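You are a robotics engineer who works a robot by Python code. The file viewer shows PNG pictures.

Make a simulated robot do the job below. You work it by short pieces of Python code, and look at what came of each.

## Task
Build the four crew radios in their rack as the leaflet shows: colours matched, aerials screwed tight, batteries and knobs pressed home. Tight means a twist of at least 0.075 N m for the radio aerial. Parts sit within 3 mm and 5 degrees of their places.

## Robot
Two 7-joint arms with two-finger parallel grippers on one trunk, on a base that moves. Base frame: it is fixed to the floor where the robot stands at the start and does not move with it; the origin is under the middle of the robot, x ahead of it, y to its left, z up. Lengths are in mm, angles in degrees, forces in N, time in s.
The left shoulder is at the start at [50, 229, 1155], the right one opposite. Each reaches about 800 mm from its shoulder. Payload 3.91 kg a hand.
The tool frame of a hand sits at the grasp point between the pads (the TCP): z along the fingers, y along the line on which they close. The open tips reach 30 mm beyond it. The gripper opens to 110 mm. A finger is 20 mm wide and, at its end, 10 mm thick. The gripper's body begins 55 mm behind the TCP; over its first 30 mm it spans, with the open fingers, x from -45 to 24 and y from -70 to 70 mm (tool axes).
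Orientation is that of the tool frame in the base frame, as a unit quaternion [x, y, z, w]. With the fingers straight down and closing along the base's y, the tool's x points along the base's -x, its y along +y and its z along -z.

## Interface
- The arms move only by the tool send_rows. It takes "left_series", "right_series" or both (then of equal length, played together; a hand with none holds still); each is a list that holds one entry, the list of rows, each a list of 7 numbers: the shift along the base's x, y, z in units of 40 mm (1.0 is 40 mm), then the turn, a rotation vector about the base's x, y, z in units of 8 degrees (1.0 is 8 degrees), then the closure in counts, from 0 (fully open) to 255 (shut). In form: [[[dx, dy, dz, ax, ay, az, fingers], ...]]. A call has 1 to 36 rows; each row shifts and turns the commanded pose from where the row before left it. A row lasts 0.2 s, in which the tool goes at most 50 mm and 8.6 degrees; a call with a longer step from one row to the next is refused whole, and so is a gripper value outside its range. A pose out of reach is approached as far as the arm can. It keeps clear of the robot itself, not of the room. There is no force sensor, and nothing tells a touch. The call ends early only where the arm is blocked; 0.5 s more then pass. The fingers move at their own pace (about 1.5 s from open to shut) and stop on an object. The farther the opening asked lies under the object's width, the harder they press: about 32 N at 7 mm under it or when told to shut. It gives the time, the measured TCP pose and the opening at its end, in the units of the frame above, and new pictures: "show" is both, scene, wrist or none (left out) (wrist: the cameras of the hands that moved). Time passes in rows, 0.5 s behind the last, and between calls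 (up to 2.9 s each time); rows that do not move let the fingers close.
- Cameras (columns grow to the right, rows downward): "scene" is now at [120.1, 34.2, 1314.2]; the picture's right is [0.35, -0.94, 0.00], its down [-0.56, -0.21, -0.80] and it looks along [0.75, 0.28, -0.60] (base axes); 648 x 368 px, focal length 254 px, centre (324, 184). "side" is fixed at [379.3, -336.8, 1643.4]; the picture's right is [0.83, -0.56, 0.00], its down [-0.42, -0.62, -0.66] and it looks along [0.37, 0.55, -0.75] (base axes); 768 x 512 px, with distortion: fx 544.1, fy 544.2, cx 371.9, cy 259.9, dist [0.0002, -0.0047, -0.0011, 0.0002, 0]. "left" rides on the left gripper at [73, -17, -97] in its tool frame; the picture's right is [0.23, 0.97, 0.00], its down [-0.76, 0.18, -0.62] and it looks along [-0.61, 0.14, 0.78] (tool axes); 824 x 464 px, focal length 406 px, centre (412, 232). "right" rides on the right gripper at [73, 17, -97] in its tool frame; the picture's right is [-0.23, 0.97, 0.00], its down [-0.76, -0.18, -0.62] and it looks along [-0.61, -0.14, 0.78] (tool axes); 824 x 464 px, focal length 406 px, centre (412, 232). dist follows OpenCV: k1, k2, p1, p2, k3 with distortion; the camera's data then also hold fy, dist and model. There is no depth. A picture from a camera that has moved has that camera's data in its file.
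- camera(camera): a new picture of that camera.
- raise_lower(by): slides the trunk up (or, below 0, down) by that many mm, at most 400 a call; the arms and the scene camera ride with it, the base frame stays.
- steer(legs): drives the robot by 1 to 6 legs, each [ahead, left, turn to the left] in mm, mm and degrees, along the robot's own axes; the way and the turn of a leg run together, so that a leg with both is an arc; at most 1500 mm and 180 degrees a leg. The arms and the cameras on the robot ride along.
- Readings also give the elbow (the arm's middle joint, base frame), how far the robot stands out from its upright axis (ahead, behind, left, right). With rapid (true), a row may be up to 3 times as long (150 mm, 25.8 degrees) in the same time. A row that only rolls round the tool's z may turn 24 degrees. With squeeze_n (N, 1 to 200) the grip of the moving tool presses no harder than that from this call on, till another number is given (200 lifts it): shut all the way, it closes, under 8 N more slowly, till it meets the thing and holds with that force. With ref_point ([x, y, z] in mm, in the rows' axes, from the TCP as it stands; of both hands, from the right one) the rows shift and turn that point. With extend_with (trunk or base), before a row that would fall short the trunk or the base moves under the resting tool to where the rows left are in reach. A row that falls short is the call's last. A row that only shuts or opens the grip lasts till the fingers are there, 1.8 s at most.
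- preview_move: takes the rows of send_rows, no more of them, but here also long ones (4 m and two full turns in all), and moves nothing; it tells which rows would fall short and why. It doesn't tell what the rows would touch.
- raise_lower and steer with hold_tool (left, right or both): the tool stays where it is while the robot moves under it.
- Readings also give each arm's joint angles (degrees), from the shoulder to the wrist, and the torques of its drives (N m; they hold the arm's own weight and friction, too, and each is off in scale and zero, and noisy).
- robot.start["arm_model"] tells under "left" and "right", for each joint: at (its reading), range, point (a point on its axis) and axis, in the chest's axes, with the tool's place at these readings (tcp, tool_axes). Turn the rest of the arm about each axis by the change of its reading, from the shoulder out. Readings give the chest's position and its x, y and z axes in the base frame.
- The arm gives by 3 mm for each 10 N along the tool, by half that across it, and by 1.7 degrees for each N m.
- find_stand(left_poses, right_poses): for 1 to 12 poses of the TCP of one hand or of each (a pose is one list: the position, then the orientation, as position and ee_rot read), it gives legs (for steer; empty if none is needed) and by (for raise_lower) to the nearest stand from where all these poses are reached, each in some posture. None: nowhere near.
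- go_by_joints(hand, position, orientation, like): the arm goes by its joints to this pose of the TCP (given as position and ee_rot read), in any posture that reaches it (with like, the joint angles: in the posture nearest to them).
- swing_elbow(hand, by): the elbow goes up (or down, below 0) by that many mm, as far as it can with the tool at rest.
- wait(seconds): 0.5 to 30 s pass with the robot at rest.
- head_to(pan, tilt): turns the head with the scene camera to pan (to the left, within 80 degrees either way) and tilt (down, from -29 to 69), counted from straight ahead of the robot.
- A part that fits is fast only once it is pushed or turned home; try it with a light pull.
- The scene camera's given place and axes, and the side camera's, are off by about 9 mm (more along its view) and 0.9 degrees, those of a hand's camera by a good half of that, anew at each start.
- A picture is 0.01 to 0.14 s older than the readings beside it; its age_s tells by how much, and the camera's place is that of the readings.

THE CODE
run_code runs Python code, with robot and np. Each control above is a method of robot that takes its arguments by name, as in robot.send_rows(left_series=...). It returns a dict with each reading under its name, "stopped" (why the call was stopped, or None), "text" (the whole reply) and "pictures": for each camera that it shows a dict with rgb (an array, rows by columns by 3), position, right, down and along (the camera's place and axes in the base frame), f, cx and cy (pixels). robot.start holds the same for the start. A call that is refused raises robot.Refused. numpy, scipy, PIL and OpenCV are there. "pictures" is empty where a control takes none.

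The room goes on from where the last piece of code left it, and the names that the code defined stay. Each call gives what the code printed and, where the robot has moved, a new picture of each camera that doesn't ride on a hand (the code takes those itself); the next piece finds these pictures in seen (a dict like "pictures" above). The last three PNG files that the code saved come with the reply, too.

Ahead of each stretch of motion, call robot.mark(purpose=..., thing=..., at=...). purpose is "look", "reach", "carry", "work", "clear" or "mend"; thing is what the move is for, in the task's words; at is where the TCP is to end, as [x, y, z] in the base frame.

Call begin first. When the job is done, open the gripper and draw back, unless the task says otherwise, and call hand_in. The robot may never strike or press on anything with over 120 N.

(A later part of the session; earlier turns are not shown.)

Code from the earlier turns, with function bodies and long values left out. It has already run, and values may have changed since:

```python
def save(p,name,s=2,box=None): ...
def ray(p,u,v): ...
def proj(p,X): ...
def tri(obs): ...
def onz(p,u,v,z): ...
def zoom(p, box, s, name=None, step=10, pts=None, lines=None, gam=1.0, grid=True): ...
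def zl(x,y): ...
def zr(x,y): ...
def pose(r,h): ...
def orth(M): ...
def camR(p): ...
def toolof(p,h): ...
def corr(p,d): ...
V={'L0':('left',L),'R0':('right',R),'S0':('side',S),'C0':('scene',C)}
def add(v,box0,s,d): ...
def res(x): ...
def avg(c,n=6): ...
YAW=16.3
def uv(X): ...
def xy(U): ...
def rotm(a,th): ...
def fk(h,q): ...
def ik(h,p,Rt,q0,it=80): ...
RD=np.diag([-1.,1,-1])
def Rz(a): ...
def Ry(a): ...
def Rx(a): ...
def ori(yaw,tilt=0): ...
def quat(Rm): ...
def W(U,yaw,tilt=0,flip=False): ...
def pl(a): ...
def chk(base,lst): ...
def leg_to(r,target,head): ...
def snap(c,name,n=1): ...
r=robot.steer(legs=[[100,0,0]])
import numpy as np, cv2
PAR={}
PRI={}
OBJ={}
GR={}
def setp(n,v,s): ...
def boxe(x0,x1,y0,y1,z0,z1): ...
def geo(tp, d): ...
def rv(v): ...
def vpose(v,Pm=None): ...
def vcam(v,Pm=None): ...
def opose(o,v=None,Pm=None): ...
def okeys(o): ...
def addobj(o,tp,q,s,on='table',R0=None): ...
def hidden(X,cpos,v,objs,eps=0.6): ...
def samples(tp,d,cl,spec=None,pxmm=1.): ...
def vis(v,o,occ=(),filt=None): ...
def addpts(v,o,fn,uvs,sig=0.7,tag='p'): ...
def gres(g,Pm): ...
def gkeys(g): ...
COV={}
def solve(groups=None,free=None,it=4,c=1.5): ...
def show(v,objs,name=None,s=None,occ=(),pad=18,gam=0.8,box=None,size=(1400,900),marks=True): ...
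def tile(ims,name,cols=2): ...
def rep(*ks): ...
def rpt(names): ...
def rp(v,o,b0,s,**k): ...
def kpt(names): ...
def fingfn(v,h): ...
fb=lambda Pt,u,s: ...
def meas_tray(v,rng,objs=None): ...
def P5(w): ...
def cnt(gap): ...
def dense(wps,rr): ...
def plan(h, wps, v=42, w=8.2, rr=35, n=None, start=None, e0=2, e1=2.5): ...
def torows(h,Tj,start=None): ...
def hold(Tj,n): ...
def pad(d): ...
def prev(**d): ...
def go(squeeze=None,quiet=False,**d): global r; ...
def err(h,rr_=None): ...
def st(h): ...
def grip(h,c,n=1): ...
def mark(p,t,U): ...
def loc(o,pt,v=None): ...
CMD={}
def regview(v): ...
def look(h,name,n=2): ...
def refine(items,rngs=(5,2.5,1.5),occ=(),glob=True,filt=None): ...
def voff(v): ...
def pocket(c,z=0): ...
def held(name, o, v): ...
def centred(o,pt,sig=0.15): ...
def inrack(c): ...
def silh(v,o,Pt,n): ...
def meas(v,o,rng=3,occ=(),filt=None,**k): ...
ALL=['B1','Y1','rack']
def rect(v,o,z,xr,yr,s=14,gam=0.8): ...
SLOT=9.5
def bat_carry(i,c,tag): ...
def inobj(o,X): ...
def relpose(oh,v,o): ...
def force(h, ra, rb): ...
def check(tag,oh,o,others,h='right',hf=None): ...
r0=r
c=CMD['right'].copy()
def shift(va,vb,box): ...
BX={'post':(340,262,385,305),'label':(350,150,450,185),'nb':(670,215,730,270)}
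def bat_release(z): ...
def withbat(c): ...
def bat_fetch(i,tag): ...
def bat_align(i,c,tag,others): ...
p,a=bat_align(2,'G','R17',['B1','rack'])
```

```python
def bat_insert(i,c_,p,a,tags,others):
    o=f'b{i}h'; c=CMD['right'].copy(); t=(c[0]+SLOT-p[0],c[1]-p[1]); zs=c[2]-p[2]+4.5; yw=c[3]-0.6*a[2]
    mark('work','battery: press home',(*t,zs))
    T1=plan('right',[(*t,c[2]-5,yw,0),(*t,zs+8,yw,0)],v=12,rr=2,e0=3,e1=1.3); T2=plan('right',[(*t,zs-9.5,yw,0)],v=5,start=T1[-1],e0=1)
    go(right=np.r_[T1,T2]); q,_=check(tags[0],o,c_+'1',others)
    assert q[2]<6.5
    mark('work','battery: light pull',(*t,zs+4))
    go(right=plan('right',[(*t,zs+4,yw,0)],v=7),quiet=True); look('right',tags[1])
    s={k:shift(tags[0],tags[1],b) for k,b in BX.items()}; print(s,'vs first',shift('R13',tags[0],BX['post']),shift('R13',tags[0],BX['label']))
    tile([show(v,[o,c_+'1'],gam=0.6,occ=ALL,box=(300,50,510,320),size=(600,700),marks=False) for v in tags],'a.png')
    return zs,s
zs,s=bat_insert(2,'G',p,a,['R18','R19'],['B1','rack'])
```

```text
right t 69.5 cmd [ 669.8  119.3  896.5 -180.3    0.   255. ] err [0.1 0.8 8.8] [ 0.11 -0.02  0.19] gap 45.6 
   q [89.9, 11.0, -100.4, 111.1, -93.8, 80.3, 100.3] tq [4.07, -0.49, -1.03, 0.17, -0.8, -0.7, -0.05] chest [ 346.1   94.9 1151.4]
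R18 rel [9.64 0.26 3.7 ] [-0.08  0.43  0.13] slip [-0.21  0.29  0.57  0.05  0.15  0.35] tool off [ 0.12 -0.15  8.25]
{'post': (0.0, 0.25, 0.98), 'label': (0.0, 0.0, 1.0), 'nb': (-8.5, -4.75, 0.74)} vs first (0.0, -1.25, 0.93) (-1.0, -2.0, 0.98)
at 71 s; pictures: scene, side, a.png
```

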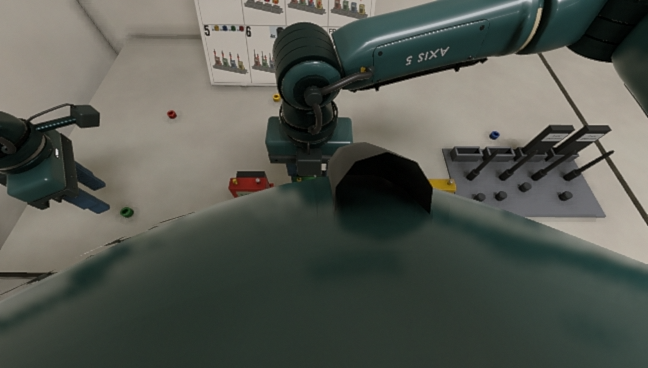

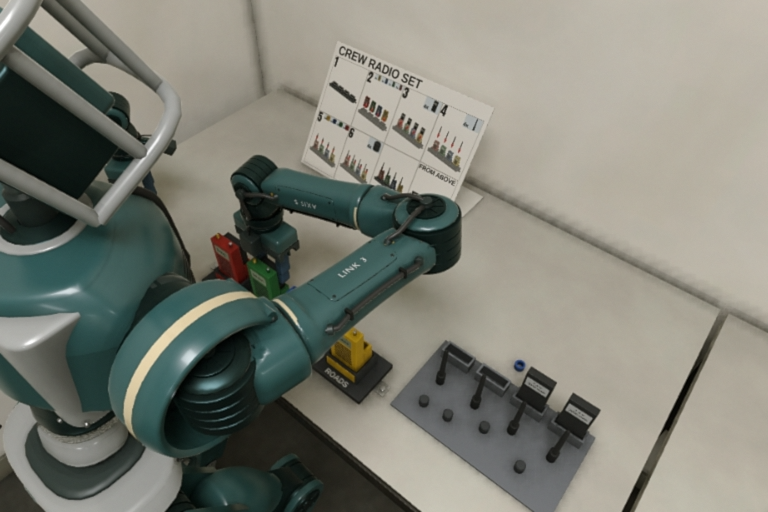

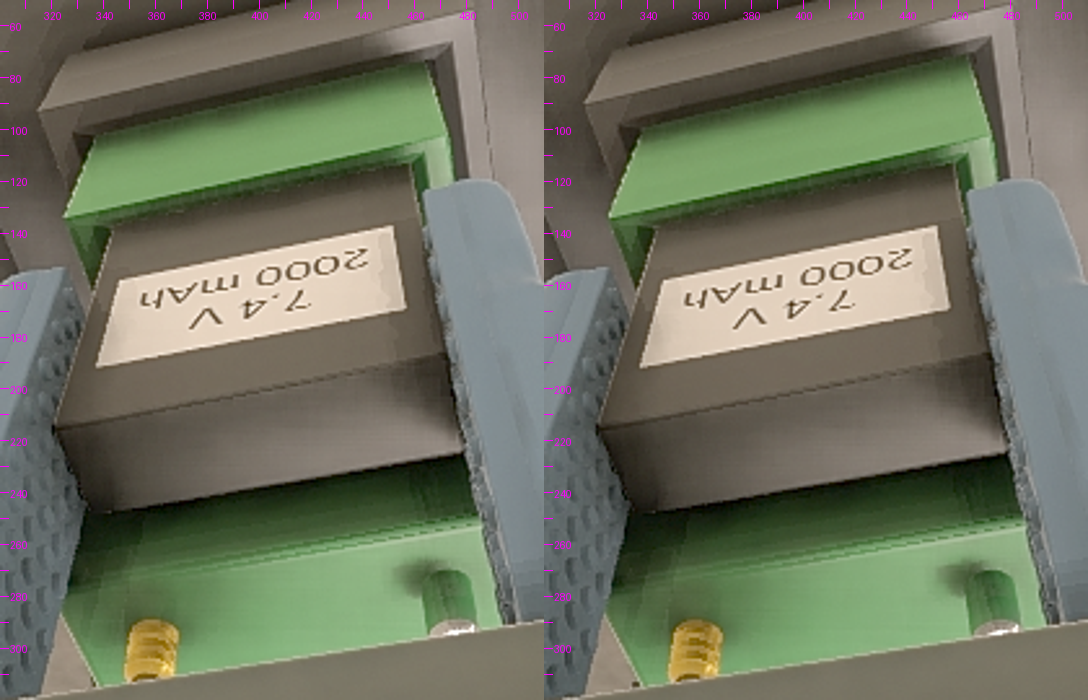

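```python
bat_release(zs-1); withbat('G'); look('right','R20')
bat_fetch(3,'R21')
bat_carry(3,'B','R22'); p,a=bat_align(3,'B','R22',['Y1','rack'])
show('R22',['b3h','Y1','B1','Gb','batG'],'a.png',gam=0.6,occ=ALL,box=(100,0,824,320))
```

```text
right t 76.7 cmd [ 788.3 -367.7  891.8 -180.     0.   255. ] err [-0.2  1.7 -0.1] [ 0.13  0.1  -0.05] gap 45.5 
   q [86.0, 73.7, -97.9, 89.1, -90.8, 78.3, 15.4] tq [6.84, 2.22, 3.82, 0.97, -0.07, -0.16, -0.01] chest [ 346.4   94.4 1152.8]
o_b3h [  -2.33   -0.38 -108.18    0.54   -0.19   -0.13] +- [0.48 0.21 0.2  0.29 0.13 0.29]
right t 80.5 cmd [ 669.4   19.5  973.  -179.9    0.   255. ] err [ 0.3 -1.  -1.3] [ 0.13  0.1  -0.27] gap 45.5 
   q [96.7, 31.9, -94.5, 125.7, -85.8, 85.8, 93.4] tq [8.02, 0.13, 3.48, 0.69, -0.24, -0.18, 0.01] chest [ 345.7   95.5 1151. ]
align [11.42 -0.77 69.56] [-0.27  0.08  0.45] [ 0.76 -0.55 -0.33]
o_b3h [  -2.27   -0.37 -107.99    0.57   -0.21   -0.03] +- [0.22 0.11 0.44 0.19 0.06 0.11]
d_bat [ 45.5  13.5 102.8] +- [0.07 0.04 0.36]
at 81 s; pictures: scene, side, a.png
```

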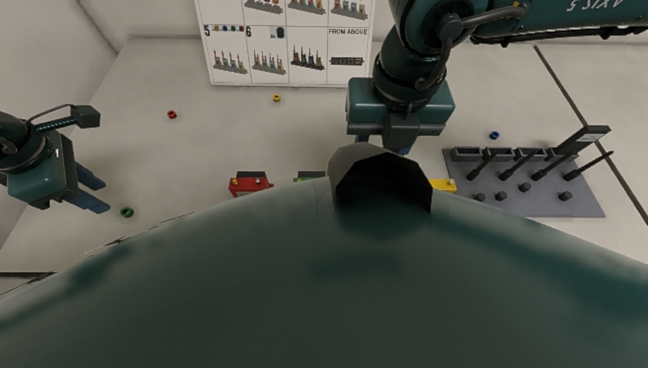

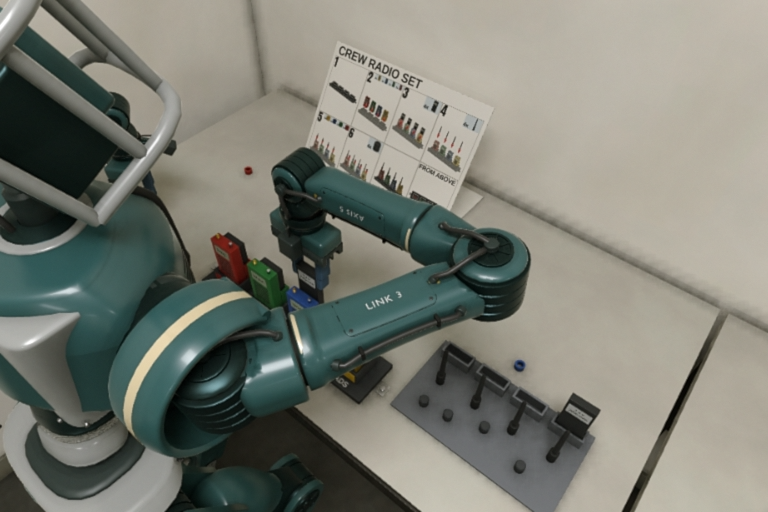

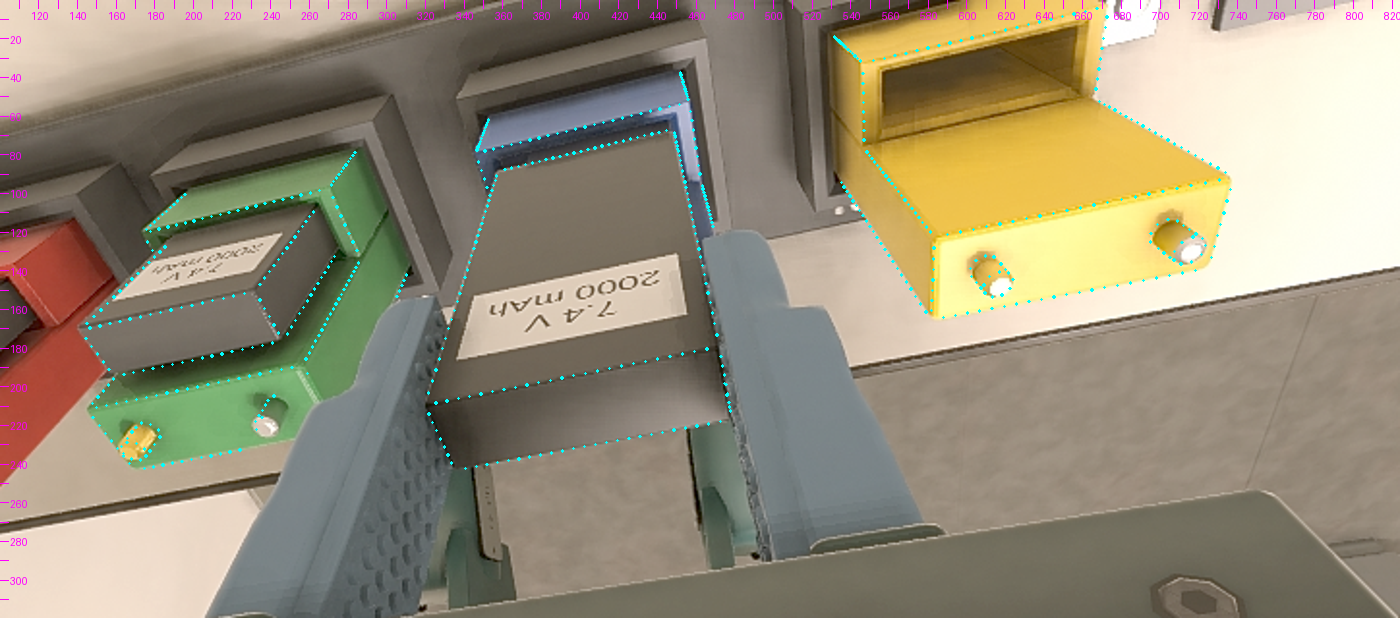

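```python
zs,s=bat_insert(3,'B',p,a,['R23','R24'],['Y1','rack'])
```

```text
right t 83.0 cmd [ 667.5   20.2  898.4 -180.2    0.   255. ] err [0.5 0.6 9.5] [-0.1   0.13  0.11] gap 45.5 
   q [89.7, 30.7, -101.6, 124.5, -96.8, 80.6, 94.3] tq [4.02, -1.28, 0.32, 0.19, -0.69, -1.2, 0.06] chest [ 344.9   94.6 1154.7]
R23 rel [9.49 0.15 4.2 ] [-0.02  0.15  0.5 ] slip [ 0.07  0.26  0.4  -0.    0.16  0.11] tool off [ 0.74 -0.73  8.47]
{'post': (-0.5, 0.25, 0.98), 'label': (0.0, 0.0, 1.0), 'nb': (-5.75, -13.25, 0.96)} vs first (-0.5, -7.5, 0.93) (-1.75, -7.75, 0.91)
at 84 s; pictures: scene, side, a.png
```

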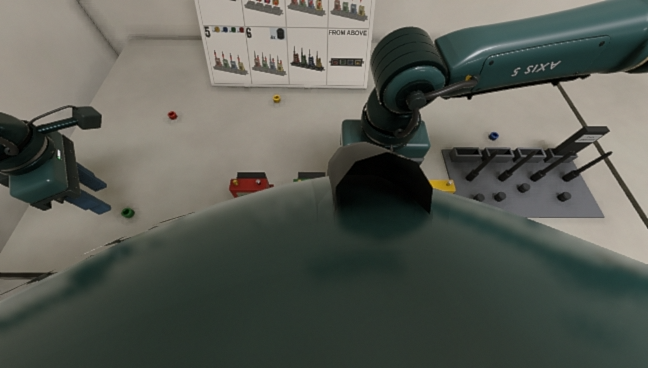

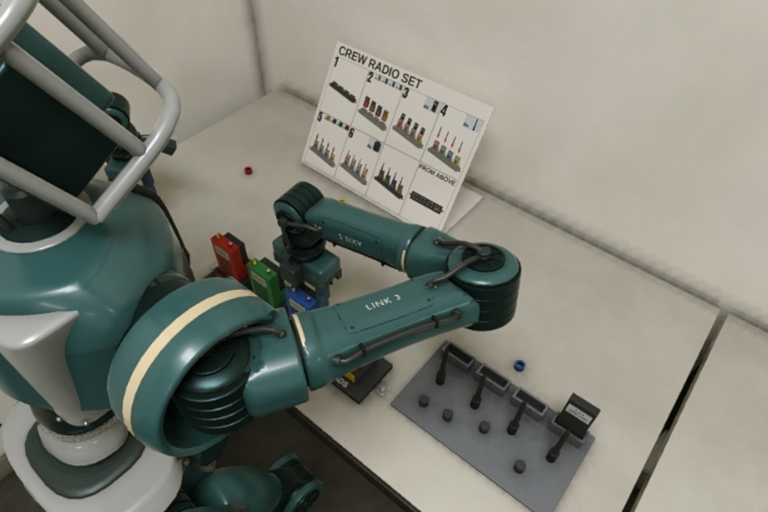

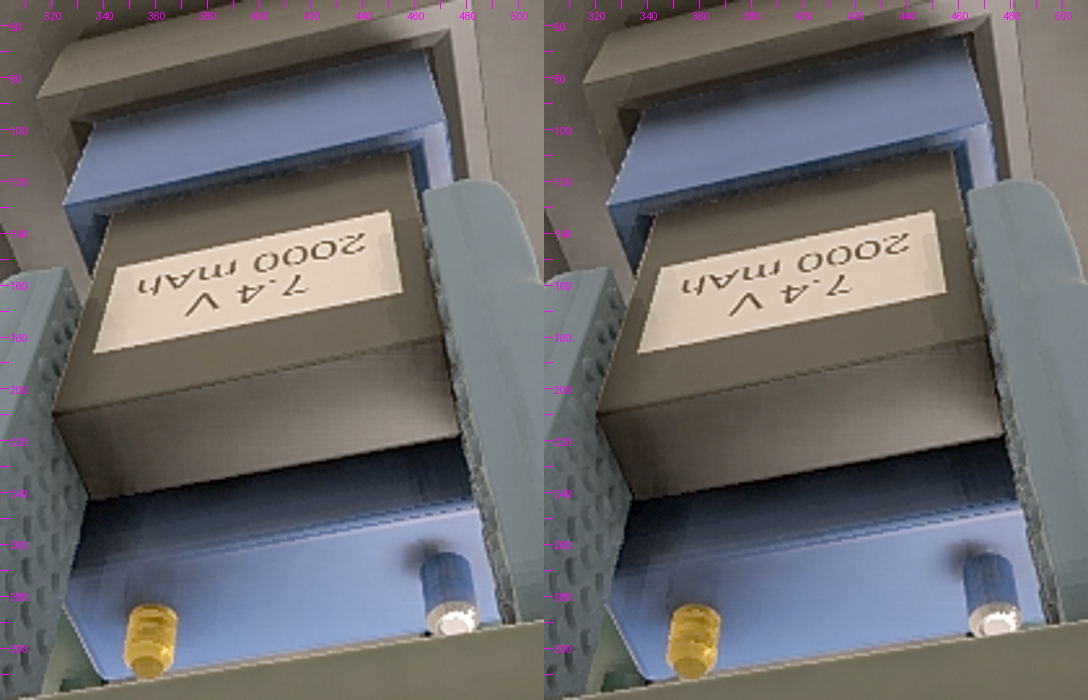

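```python
bat_release(zs-1); withbat('B'); look('right','R25')
def bat_fetch(i,tag):
    c=CMD['right'].copy(); b=loc(f'b{i}',(4,0,PAR['d_bat'][2]+5))-[0.2,0,0]; yb=PAR[f'o_b{i}'][3]-YAW-180
    Tj=plan('right',[(c[0],c[1],962,c[3],0),(c[0]+60,c[1]-30,962,c[3],0),(b[0],b[1],962,yb,0),(*b,yb,0)],rr=[25,40,25],v=42,e1=4)
    mark('reach','battery',b); go(right=np.r_[Tj,[np.r_[Tj[-1][:5],255]]]); look('right',tag)
    o=f'b{i}h'; held(o,f'b{i}',tag); centred(o,lambda d:(0,0,85)); refine([(tag,o)],rngs=(5,3,1.5),filt=fb,glob=False); rep('o_'+o)
bat_fetch(4,'R26')
bat_carry(4,'Y','R27'); p,a=bat_align(4,'Y','R27',['rack'])
show('R27',['b4h','Y1','Bb','batB','k1','k2','a1','a2'],'a.png',gam=0.6,occ=ALL,box=(100,0,824,320))
```

```text
right t 90.1 cmd [ 789.3 -439.3  891.9 -179.1    0.   255. ] err [ 0.5  1.8 -0.6] [0.14 0.21 0.12] gap 45.4 
   q [87.7, 74.5, -100.5, 76.5, -87.4, 77.7, 0.5] tq [7.03, 1.59, 3.87, 0.76, -0.1, -0.18, -0.04] chest [ 346.7   96.2 1152.3]
o_b4h [  -2.8    -0.29 -107.42   -1.35   -0.29   -0.48] +- [0.49 0.21 0.22 0.3  0.13 0.3 ]
right t 93.5 cmd [ 669.   -81.   973.  -180.3    0.   255. ] err [-0.4  0.8  1.8] [ 0.24  0.08 -0.25] gap 45.4 
   q [97.3, 53.6, -95.5, 133.1, -86.4, 87.1, 79.5] tq [7.1, 0.27, 3.38, 0.33, 0.03, -0.06, -0.06] chest [ 346.7   96.2 1152.8]
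align [10.62  1.07 71.39] [ 0.01 -0.5  -1.51] [0.26 0.66 1.49]
o_b4h [  -2.96    0.01 -107.5    -1.26   -0.08   -0.36] +- [0.23 0.12 0.41 0.2  0.07 0.12]
d_bat [ 45.51  13.49 102.99] +- [0.07 0.04 0.33]
at 94 s; pictures: scene, side, a.png
```

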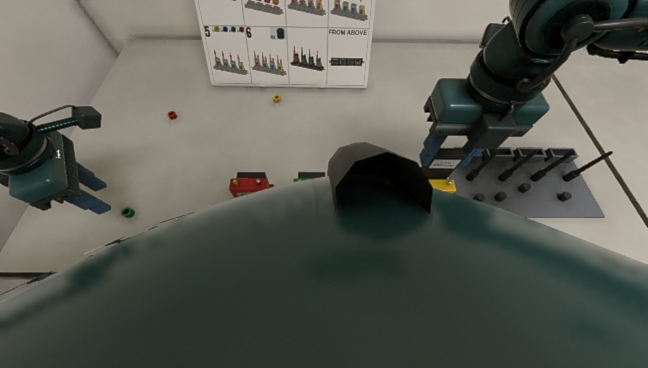

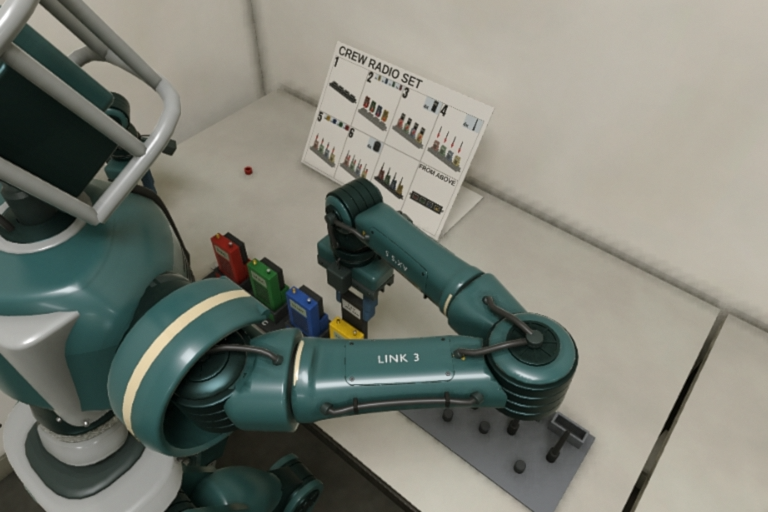

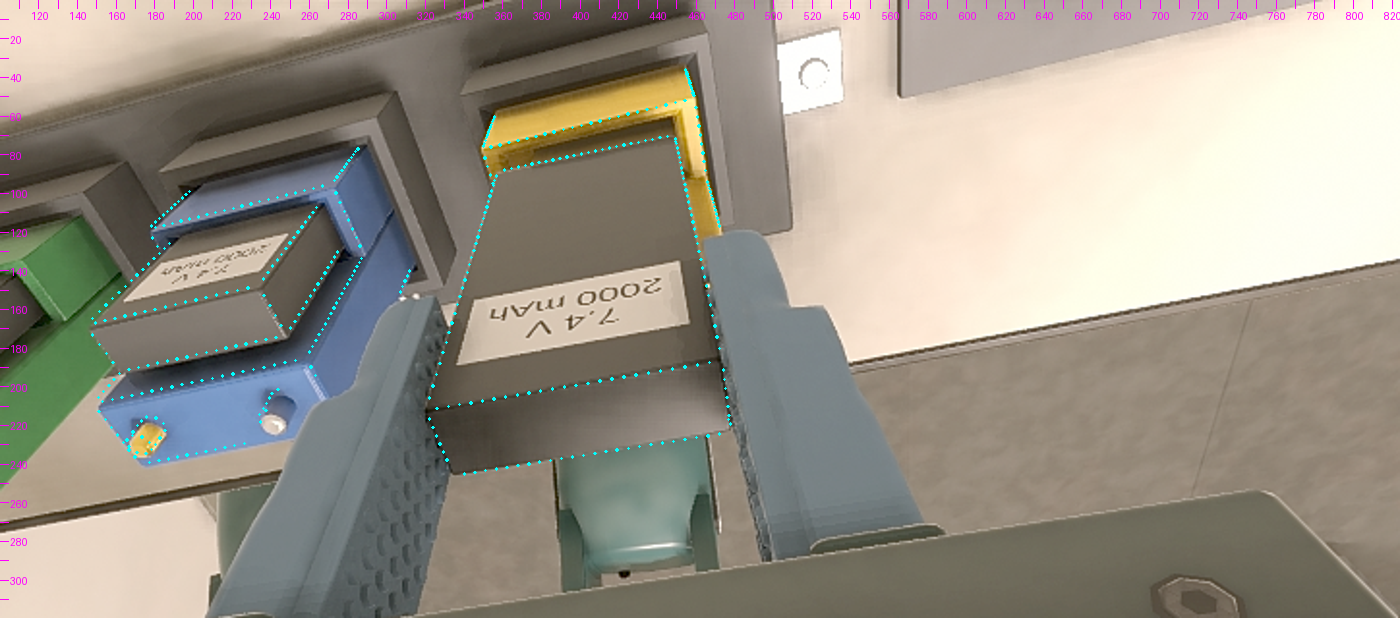

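```python
zs,s=bat_insert(4,'Y',p,a*1.4,['R28','R29'],['rack'])
```

```text
right t 96.1 cmd [ 667.9  -82.1  896.6 -179.     0.   255. ] err [ 0.8  0.2 10. ] [0.02 0.11 0.1 ] gap 45.4 
   q [90.2, 52.9, -102.8, 132.1, -98.2, 80.5, 78.7] tq [2.49, 0.26, -0.84, -0.05, -0.78, -0.52, -0.08] chest [ 345.7   96.5 1150.6]
R28 rel [9.3  0.09 3.  ] [-0.08 -0.19  0.23] slip [0.04 0.32 0.76 0.21 0.19 0.31] tool off [-0.03  1.05  8.73]
{'post': (0.0, 0.5, 0.99), 'label': (0.0, 0.0, 1.0), 'nb': (-5.0, -3.0, 0.97)} vs first (14.0, -7.0, 0.69) (-1.25, -4.25, 0.93)
at 97 s; pictures: scene, side, a.png
```

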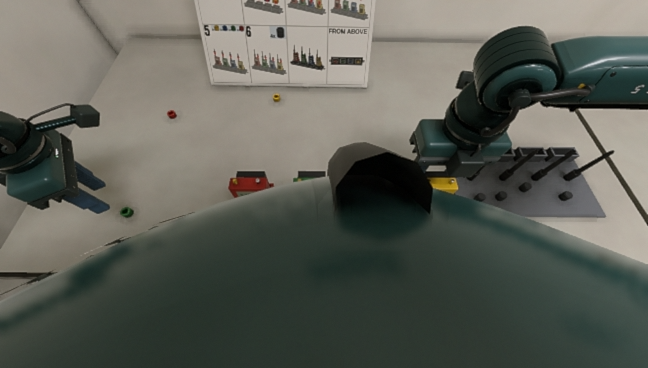

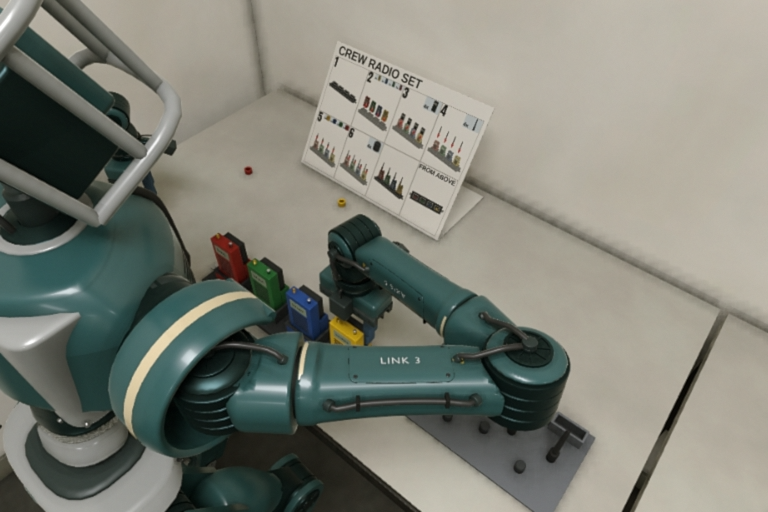

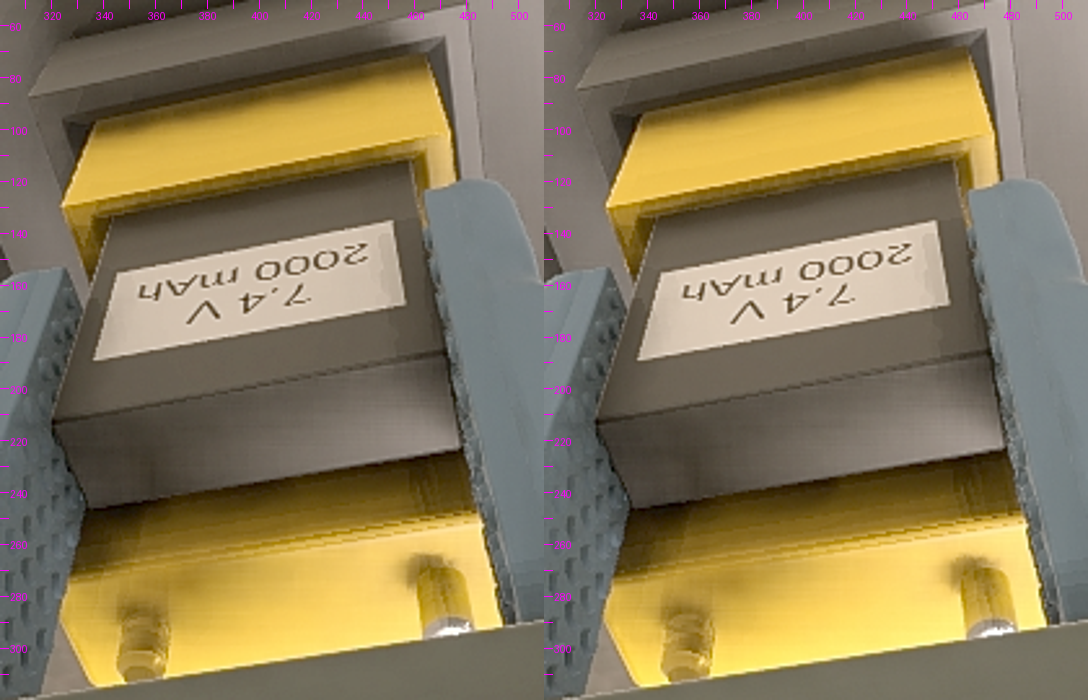

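```python
lines=[]
ims=[]
for v,o in[('R8','a1'),('R8','a2' if 0 else 'a3'),('R2','a1'),('R1','a2')]:
    cam=vcam(v); t,Rm=opose(o); a_=np.linspace(0,6.29,30); u0=proj(cam,t+[0,0,98]).astype(int)
    L_=[proj(cam,t+np.c_[r_*np.cos(a_),r_*np.sin(a_),0*a_+z]) for r_,z in[(1.7,101)]]
    ims.append(zoom(cam,(u0[0]-20,u0[1]-20,u0[0]+20,u0[1]+20),9,lines=L_,gam=0.5,grid=False))
tile(ims,'a.png',4); rep('d_aer','o_a1','o_a2','o_a3','o_a4','ztab','d_knob','o_k1')
cS=dict(vcam('S0')); zoom(V['R8'][1],(600,70,780,200),7,'b.png',gam=0.45)
```

```text
d_aer [ 7.83 25.57  4.9   3.71 98.19] +- [0.03 0.19 0.06 0.06 0.23]
o_a1 [763.96  -9.23   2.29   0.     0.     0.  ] +- [0.21 0.2  0.19 0.   0.   0.  ]
o_a2 [784.19 -78.44   2.2    0.     0.     0.  ] +- [0.24 0.24 0.19 0.   0.   0.  ]
o_a3 [ 804.35 -147.55    2.25    0.      0.      0.  ] +- [0.26 0.27 0.18 0.   0.   0.  ]
o_a4 [ 824.62 -216.72    2.09    0.      0.      0.  ] +- [0.32 0.33 0.23 0.   0.   0.  ]
ztab [781.48] +- [0.32]
d_knob [ 8.34 14.58] +- [0.04 0.19]
o_k1 [714.23 -25.84   2.45   0.     0.     0.  ] +- [0.23 0.22 0.2  0.   0.   0.  ]
at 97 s; pictures: a.png, b.png
```

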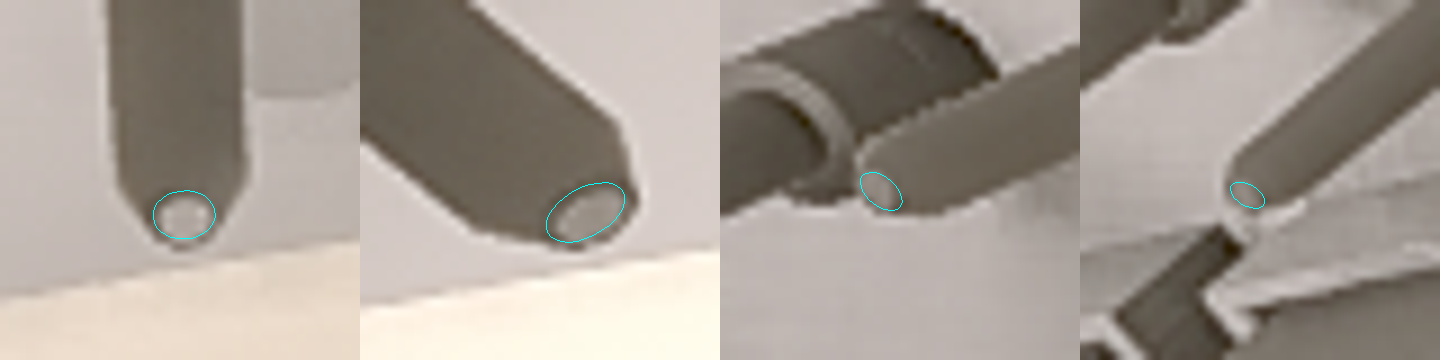

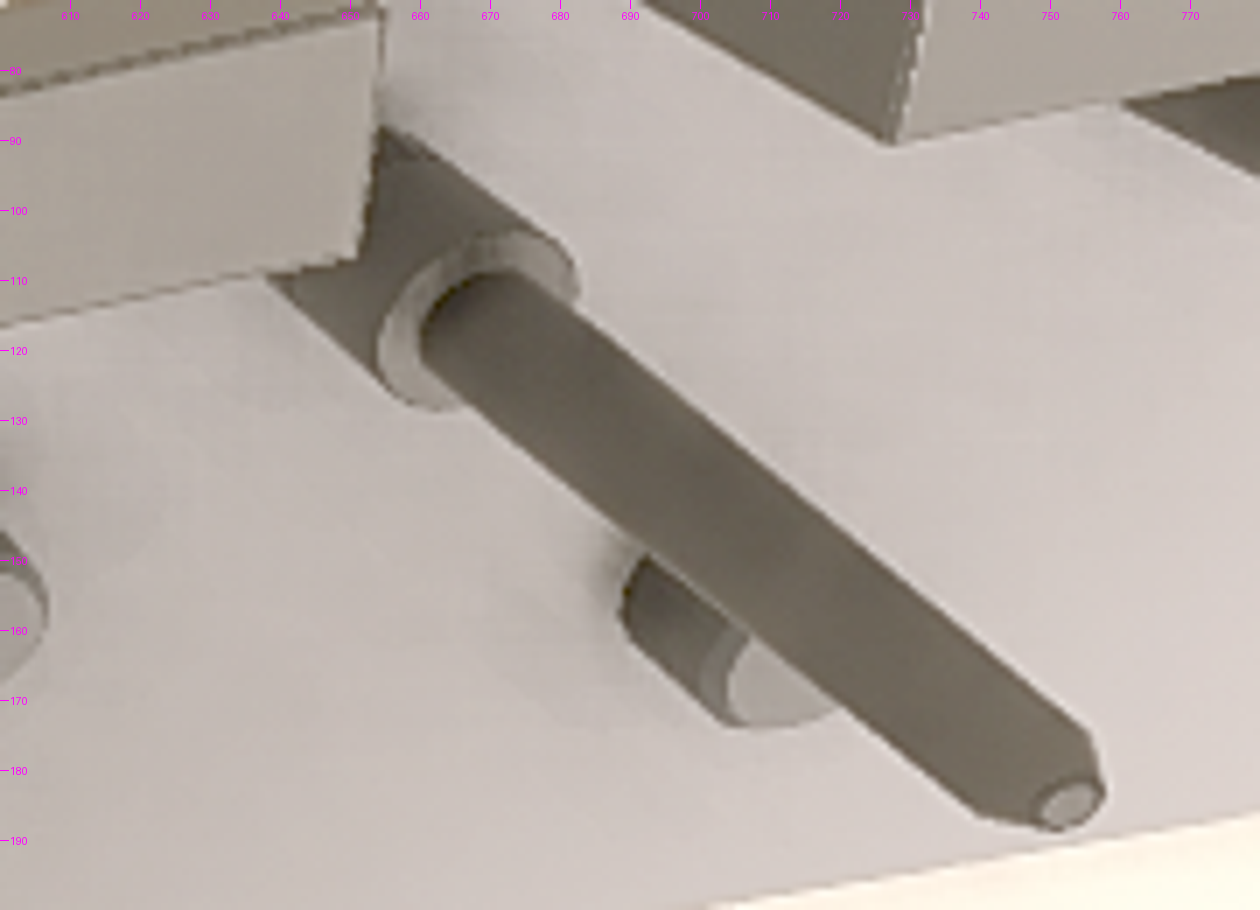

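```python
bat_release(zs-1.5); withbat('Y'); look('right','R30')
fa=lambda Pt,u,s:Pt[:,2]<94
def aer_approach(i,tag,first=False):
    c=CMD['right'].copy(); a=loc(f'a{i}',(0,0,0))
    zt=965 if first else 1055
    wp=[(c[0],c[1],zt,c[3],0)]
    if first: wp+=[(a[0],a[1],zt,-90,0,cnt(36)),(a[0],a[1],855,-90,0)]; rr=[25,25]
    Tj=plan('right',wp,rr=rr,v=38,e1=3.5); mark('reach','aerial',(a[0],a[1],832)); go(right=Tj); look('right',tag)
aer_approach(1,'R31',True)
def aer_fit(i,tag,others):
    os_=[f'a{i}']+others
    for k,rng in enumerate((6,3,1.5)):
        for o in os_: meas(tag,o,rng,occ=[q for q in os_],filt=fa)
        solve([(tag,o) for o in os_],free={'dv_'+tag},it=3,c=3)
    solve(it=2); print(voff(tag)); rep('d_aer')
    t,Rt=vpose(tag); d=loc(f'a{i}',(0,0,0))-uv(t); print('aerial - tool',d); return d
d=aer_fit(1,'R31',['a2','k1','k2','k3'])
show('R31',['a1','a2','k1','k2','k3','k4','a3'],'a.png',gam=0.55,box=(100,0,824,330))
```

```text
right t 102.2 cmd [ 730.7 -223.3  855.   -90.     0.   171.5] err [-1.3  1.1 -0.3] [-0.14  0.18 -0.04] gap 35.7 
   q [85.7, 69.3, -105.5, 114.8, -99.8, 73.3, -43.1] tq [6.64, 1.07, 3.37, 1.35, -0.17, -0.22, 0.01] chest [ 346.4   96.2 1150.2]
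(array([-0.71,  0.87, -0.44]), array([-0.04,  0.15,  0.02]))
d_aer [ 7.84 25.57  4.96  3.74 98.13] +- [0.03 0.16 0.05 0.05 0.22]
aerial - tool [  0.71  -0.87 -70.72]
at 102 s; pictures: scene, side, a.png
```

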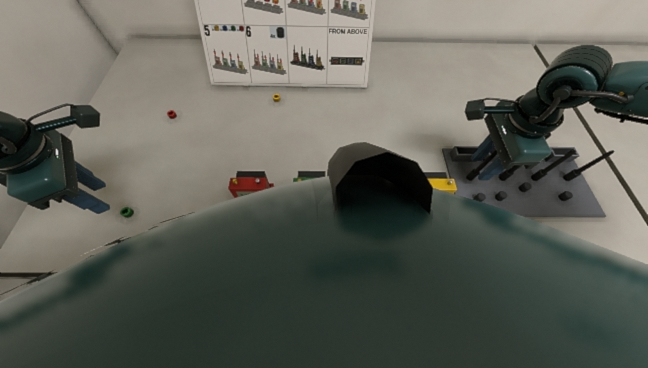

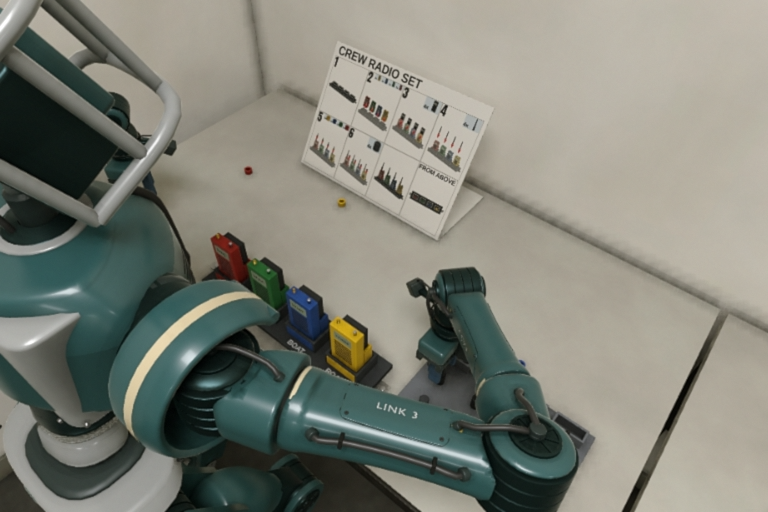

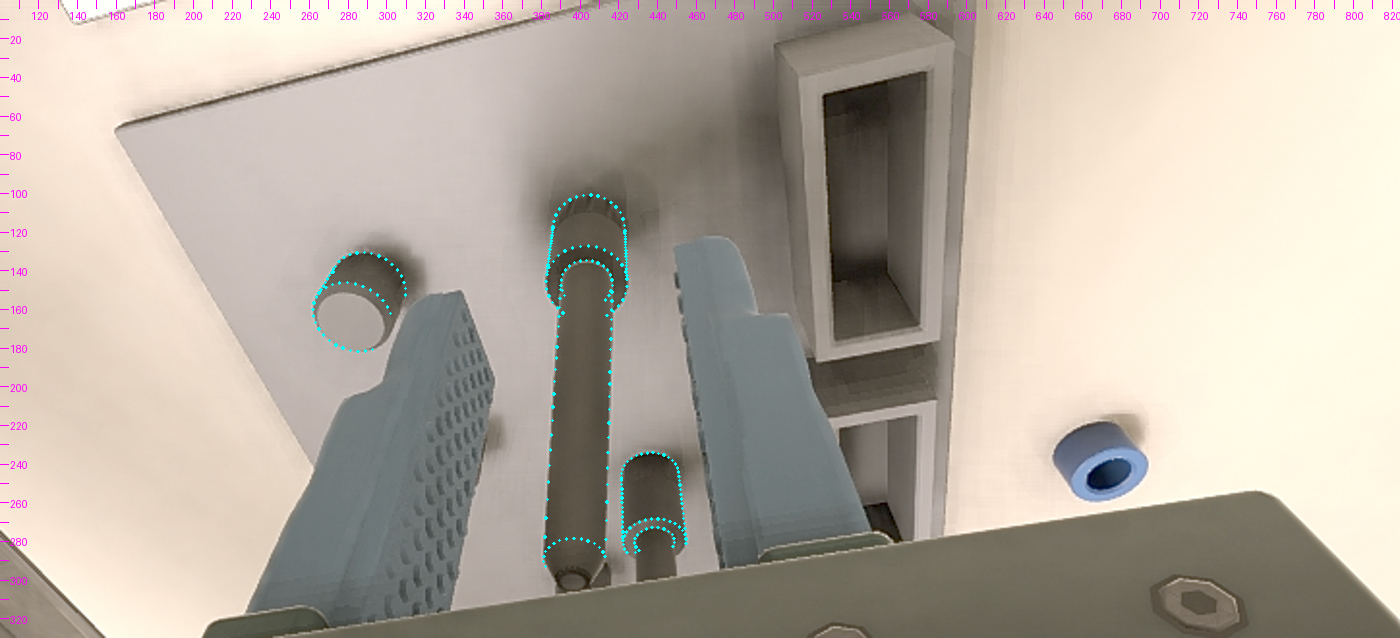

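```python
def aer_grip(i,d,tag):
    c=CMD['right'].copy(); g=(c[0]+d[0],c[1]+d[1],c[2]+d[2]+48.3,c[3],0)
    Tj=plan('right',[g],v=9); go(right=np.r_[Tj,Tj[-1:],[np.r_[Tj[-1][:5],255]]],squeeze=12); look('right',tag)
    o=f'a{i}h'; held(o,f'a{i}',tag); PRI['o_'+o][1][:]=(2,2,.6,1e-3,1.5,1.5)
    for rng in(6,3,1.5): meas(tag,o,rng,filt=fa); solve([(tag,o)],free={'o_'+o},it=3,c=3)
    q=PAR['o_'+o]; print('in tool: bottom',OBJ[o]['R0']@q[:3],'axis',OBJ[o]['R0']@rv([q[4],q[5],0])[:,2],COV['o_'+o])
aer_grip(1,d,'R32')
show('R32',['a1h'],'a.png',gam=0.55,box=(280,60,520,330))
```

```text
right t 105.7 cmd [ 731.4 -224.1  832.6  -90.     0.   255. ] err [0.9 1.9 0.8] [-0.21  0.28 -0.04] gap 15.0 
   q [82.9, 68.0, -106.4, 112.7, -101.7, 70.4, -43.1] tq [6.84, 1.84, 3.39, 1.8, -0.11, -0.18, -0.04] chest [ 346.6   96.3 1150.2]
in tool: bottom [-0.01  0.2  48.15] axis [ 0.02 -0.01 -1.  ] [0.09 0.31 0.52 0.   0.5  0.13]
at 106 s; pictures: scene, side, a.png
```

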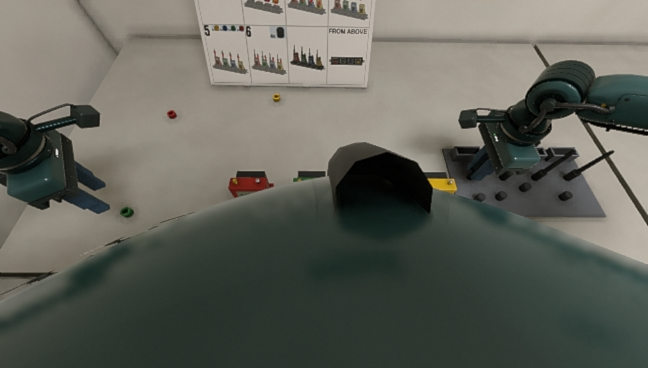

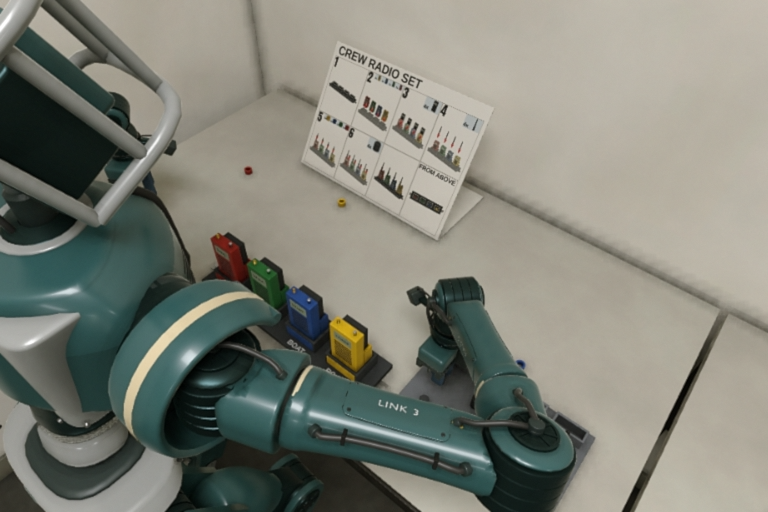

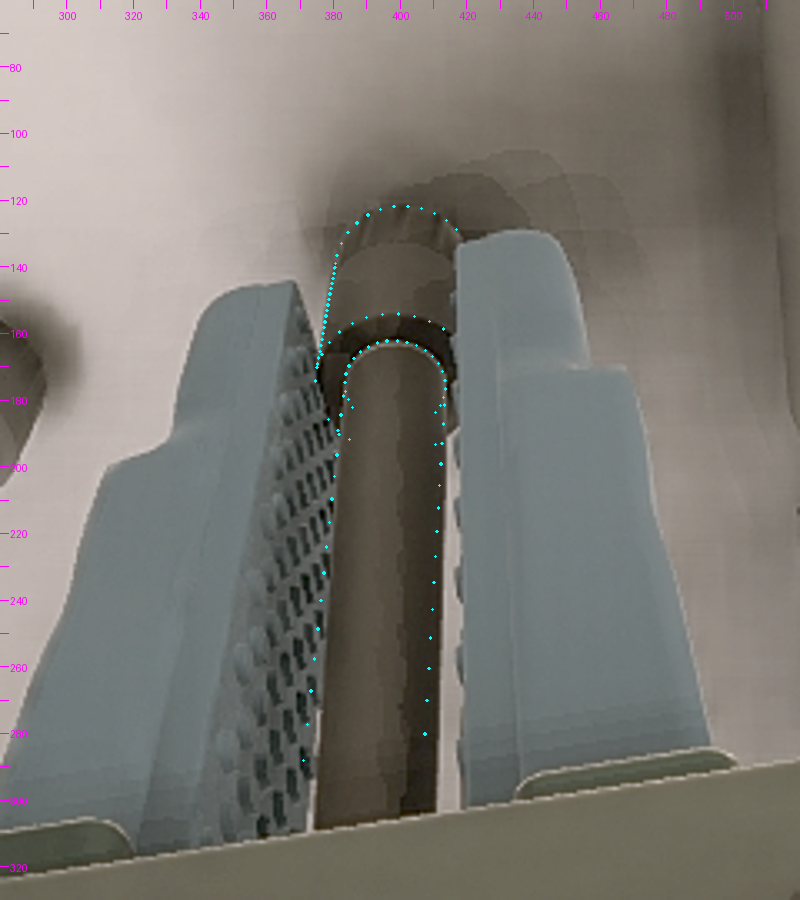

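```python
def aer_held(i,tag):
    o=f'a{i}h'; held(o,f'a{i}',tag); R0=OBJ[o]['R0']; b=R0@PAR['o_'+o][:3]; b[1]=0
    OBJ[o]['R0']=RD.copy(); setp('o_'+o,[*(RD.T@b),0,0,0],(1.5,.25,.5,1e-3,.25,.4))
    for rng in(4,2.5,1.5): meas(tag,o,rng,filt=fa); solve([(tag,o)],free={'o_'+o},it=3,c=3)
    rep('o_'+o)
aer_held(1,'R32')
# settle the poses of the radios with their batteries from the pictures taken since
for v,os_ in[('R15',['Rb','batR','G1']),('R17',['Rb','batR']),('R20',['Gb','batG','Rb','batR','B1']),('R22',['Gb','batG']),('R25',['Bb','batB','Gb','batG','Y1']),('R27',['Bb','batB']),('R30',['Yb','batY','Bb','batB'])]:
    occ=ALL+['G1','B1','Y1']; ft=lambda Pt,u,s:Pt[:,2]>20
    if (v,'rack') not in GR: refine([(v,'rack')],rngs=(4,2),occ=ALL,glob=False)
    for o in os_: meas(v,o,3,occ=ALL,filt=ft)
solve(it=3)
for (v,o) in [k for k in GR if len(k)==2 and k[1] in ALL and k[1]!='rack' and k[0]!='c']: meas(v,o,1.5,occ=ALL,filt=ft)
solve(it=3)
rep(*['o_'+o for o in ALL],'d_radio','cal_right')
def post(c,k='a',z=None): d=PAR['d_radio']; return loc(c+'b',(d[5],d[6],d[3]+(d[8] if z is None else z))) if k=='a' else loc(c+'b',(d[9],d[10],d[3]+(d[12] if z is None else z)))
def aer_carry(i,c_,yw,tag,run=True):
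    c=CMD['right'].copy(); p=post(c_); q=PAR[f'o_a{i}h']; z=p[2]+5-q[2]
    Tj=plan('right',[(c[0],c[1],985,c[3]+25,0),(p[0]+60,p[1]-40,985,yw-15,0),(p[0],p[1],985,yw,0),(p[0],p[1],z,yw,0)],rr=[60,40,8],v=36,e1=4)
    if not run: prev(right=Tj); return Tj
    mark('carry','aerial',Tj[-1]); go(right=Tj); look('right',tag)
Tj=aer_carry(1,'R',78,'R33',False)
prev(right=np.r_[Tj,plan('right',[(*Tj[-1][:2],960,-245,0)],start=Tj[-1])])
```

```text
o_a1h [ -0.06  -0.14 -48.7    0.    -0.18  -0.09] +- [0.23 0.11 0.42 0.   0.11 0.28]
o_rack [609.78 250.09   0.    16.24   0.     0.  ] +- [0.1  0.1  0.   0.03 0.   0.  ]
o_Rb [  0.94 149.92  13.74   0.02  -0.06  -0.23] +- [0.12 0.13 0.13 0.13 0.07 0.07]
o_batR [9.66 0.03 4.87 0.27 0.04 0.05] +- [0.14 0.13 0.33 0.15 0.07 0.08]
o_Gb [ 1.49 49.9  13.72 -0.09 -0.02 -0.24] +- [0.12 0.11 0.12 0.13 0.06 0.07]
o_batG [ 9.81  0.02  4.85 -0.16  0.01  0.  ] +- [0.13 0.13 0.33 0.15 0.07 0.08]
o_Bb [  0.14 -49.71  13.83   0.15  -0.02  -0.1 ] +- [0.12 0.11 0.12 0.13 0.06 0.07]
o_batB [ 9.63 -0.    4.89  0.07  0.01  0.08] +- [0.13 0.12 0.33 0.15 0.07 0.08]
o_Yb [   1.23 -150.72   14.15   -0.28   -0.05   -0.22] +- [0.2  0.15 0.16 0.23 0.09 0.11]
o_batY [ 9.17  0.16  3.9   0.12 -0.05 -0.06] +- [0.19 0.14 0.38 0.23 0.08 0.09]
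d_radio [ 57.2   41.21  19.85 115.29  58.58 -10.1   18.05   2.86   7.64 -10.14 -17.84   2.9    8.62] +- [0.04 0.04 0.03 0.1  0.1  0.03 0.02 0.01 0.04 0.03 0.02 0.01 0.04]
cal_right [ 4.18  1.95  6.26  0.01  0.13 -0.32] +- [0.09 0.2  0.26 0.03 0.02 0.03]
25 rows; every row is in reach
67 rows; every row is in reach
at 106 s; pictures: scene, side
```

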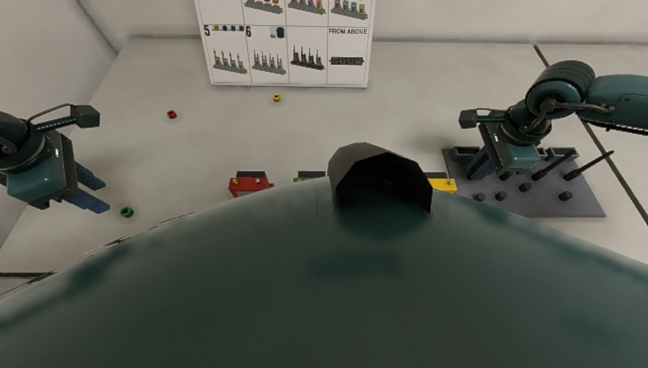

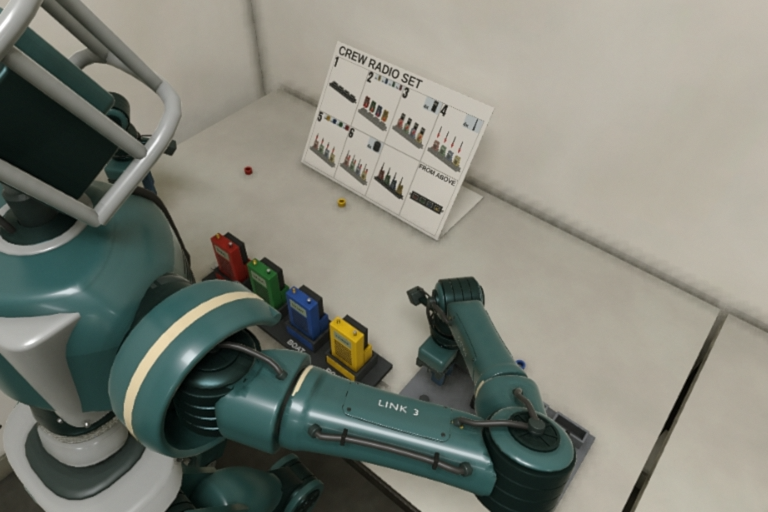

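```python
V['S2']=('side',avg('side',6)); regview('S2')
for rng in(2,1.2):
    for o in ['Rb','Gb','Bb','Yb']: meas('S2',o,rng,occ=ALL,filt=lambda Pt,u,s:Pt[:,2]>60)
    solve(it=2)
aer_carry(1,'R',78,'R33')
def aer_align(i,c_,tag,others,glob=True):
    o=f'a{i}h'; occ=ALL+[o]
    refine([(tag,q) for q in[c_+'b','bat'+c_,'rack']+others],rngs=(5,2.5,1.5),occ=occ,glob=False,filt=None)
    for rng in(3,1.5): meas(tag,o,rng,filt=fa); solve(it=2)
    d=post(c_)-loc(o,(0,0,0),tag); print('post - aerial',d,'tool off',voff(tag)); rep('o_'+o,'o_'+c_+'b'); return d
d=aer_align(1,'R','R33',['Gb','batG'])
show('R33',['a1h','Rb','batR'],'a.png',gam=0.6,occ=ALL,box=(280,0,540,240))
```

```text
right t 111.5 cmd [646.  237.1 972.   78.    0.  255. ] err [ 0.4  0.2 -0.5] [ 0.    0.   -0.17] gap 15.0 
   q [94.0, -10.3, -91.6, 93.6, -86.3, 87.4, -154.3] tq [8.14, 2.35, 4.23, 0.83, -0.1, -0.14, 0.04] chest [ 347.2   95.2 1151.9]
post - aerial [-0.79  0.59 -4.72] tool off (array([ 0.59, -0.48, -0.58]), array([-0.03, -0.03, -0.09]))
o_a1h [ -0.09  -0.16 -48.6    0.    -0.24  -0.08] +- [0.24 0.11 0.42 0.   0.1  0.25]
o_Rb [  0.77 150.01  13.79   0.01  -0.03  -0.14] +- [0.1  0.12 0.12 0.1  0.06 0.06]
at 112 s; pictures: scene, side, a.png
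```

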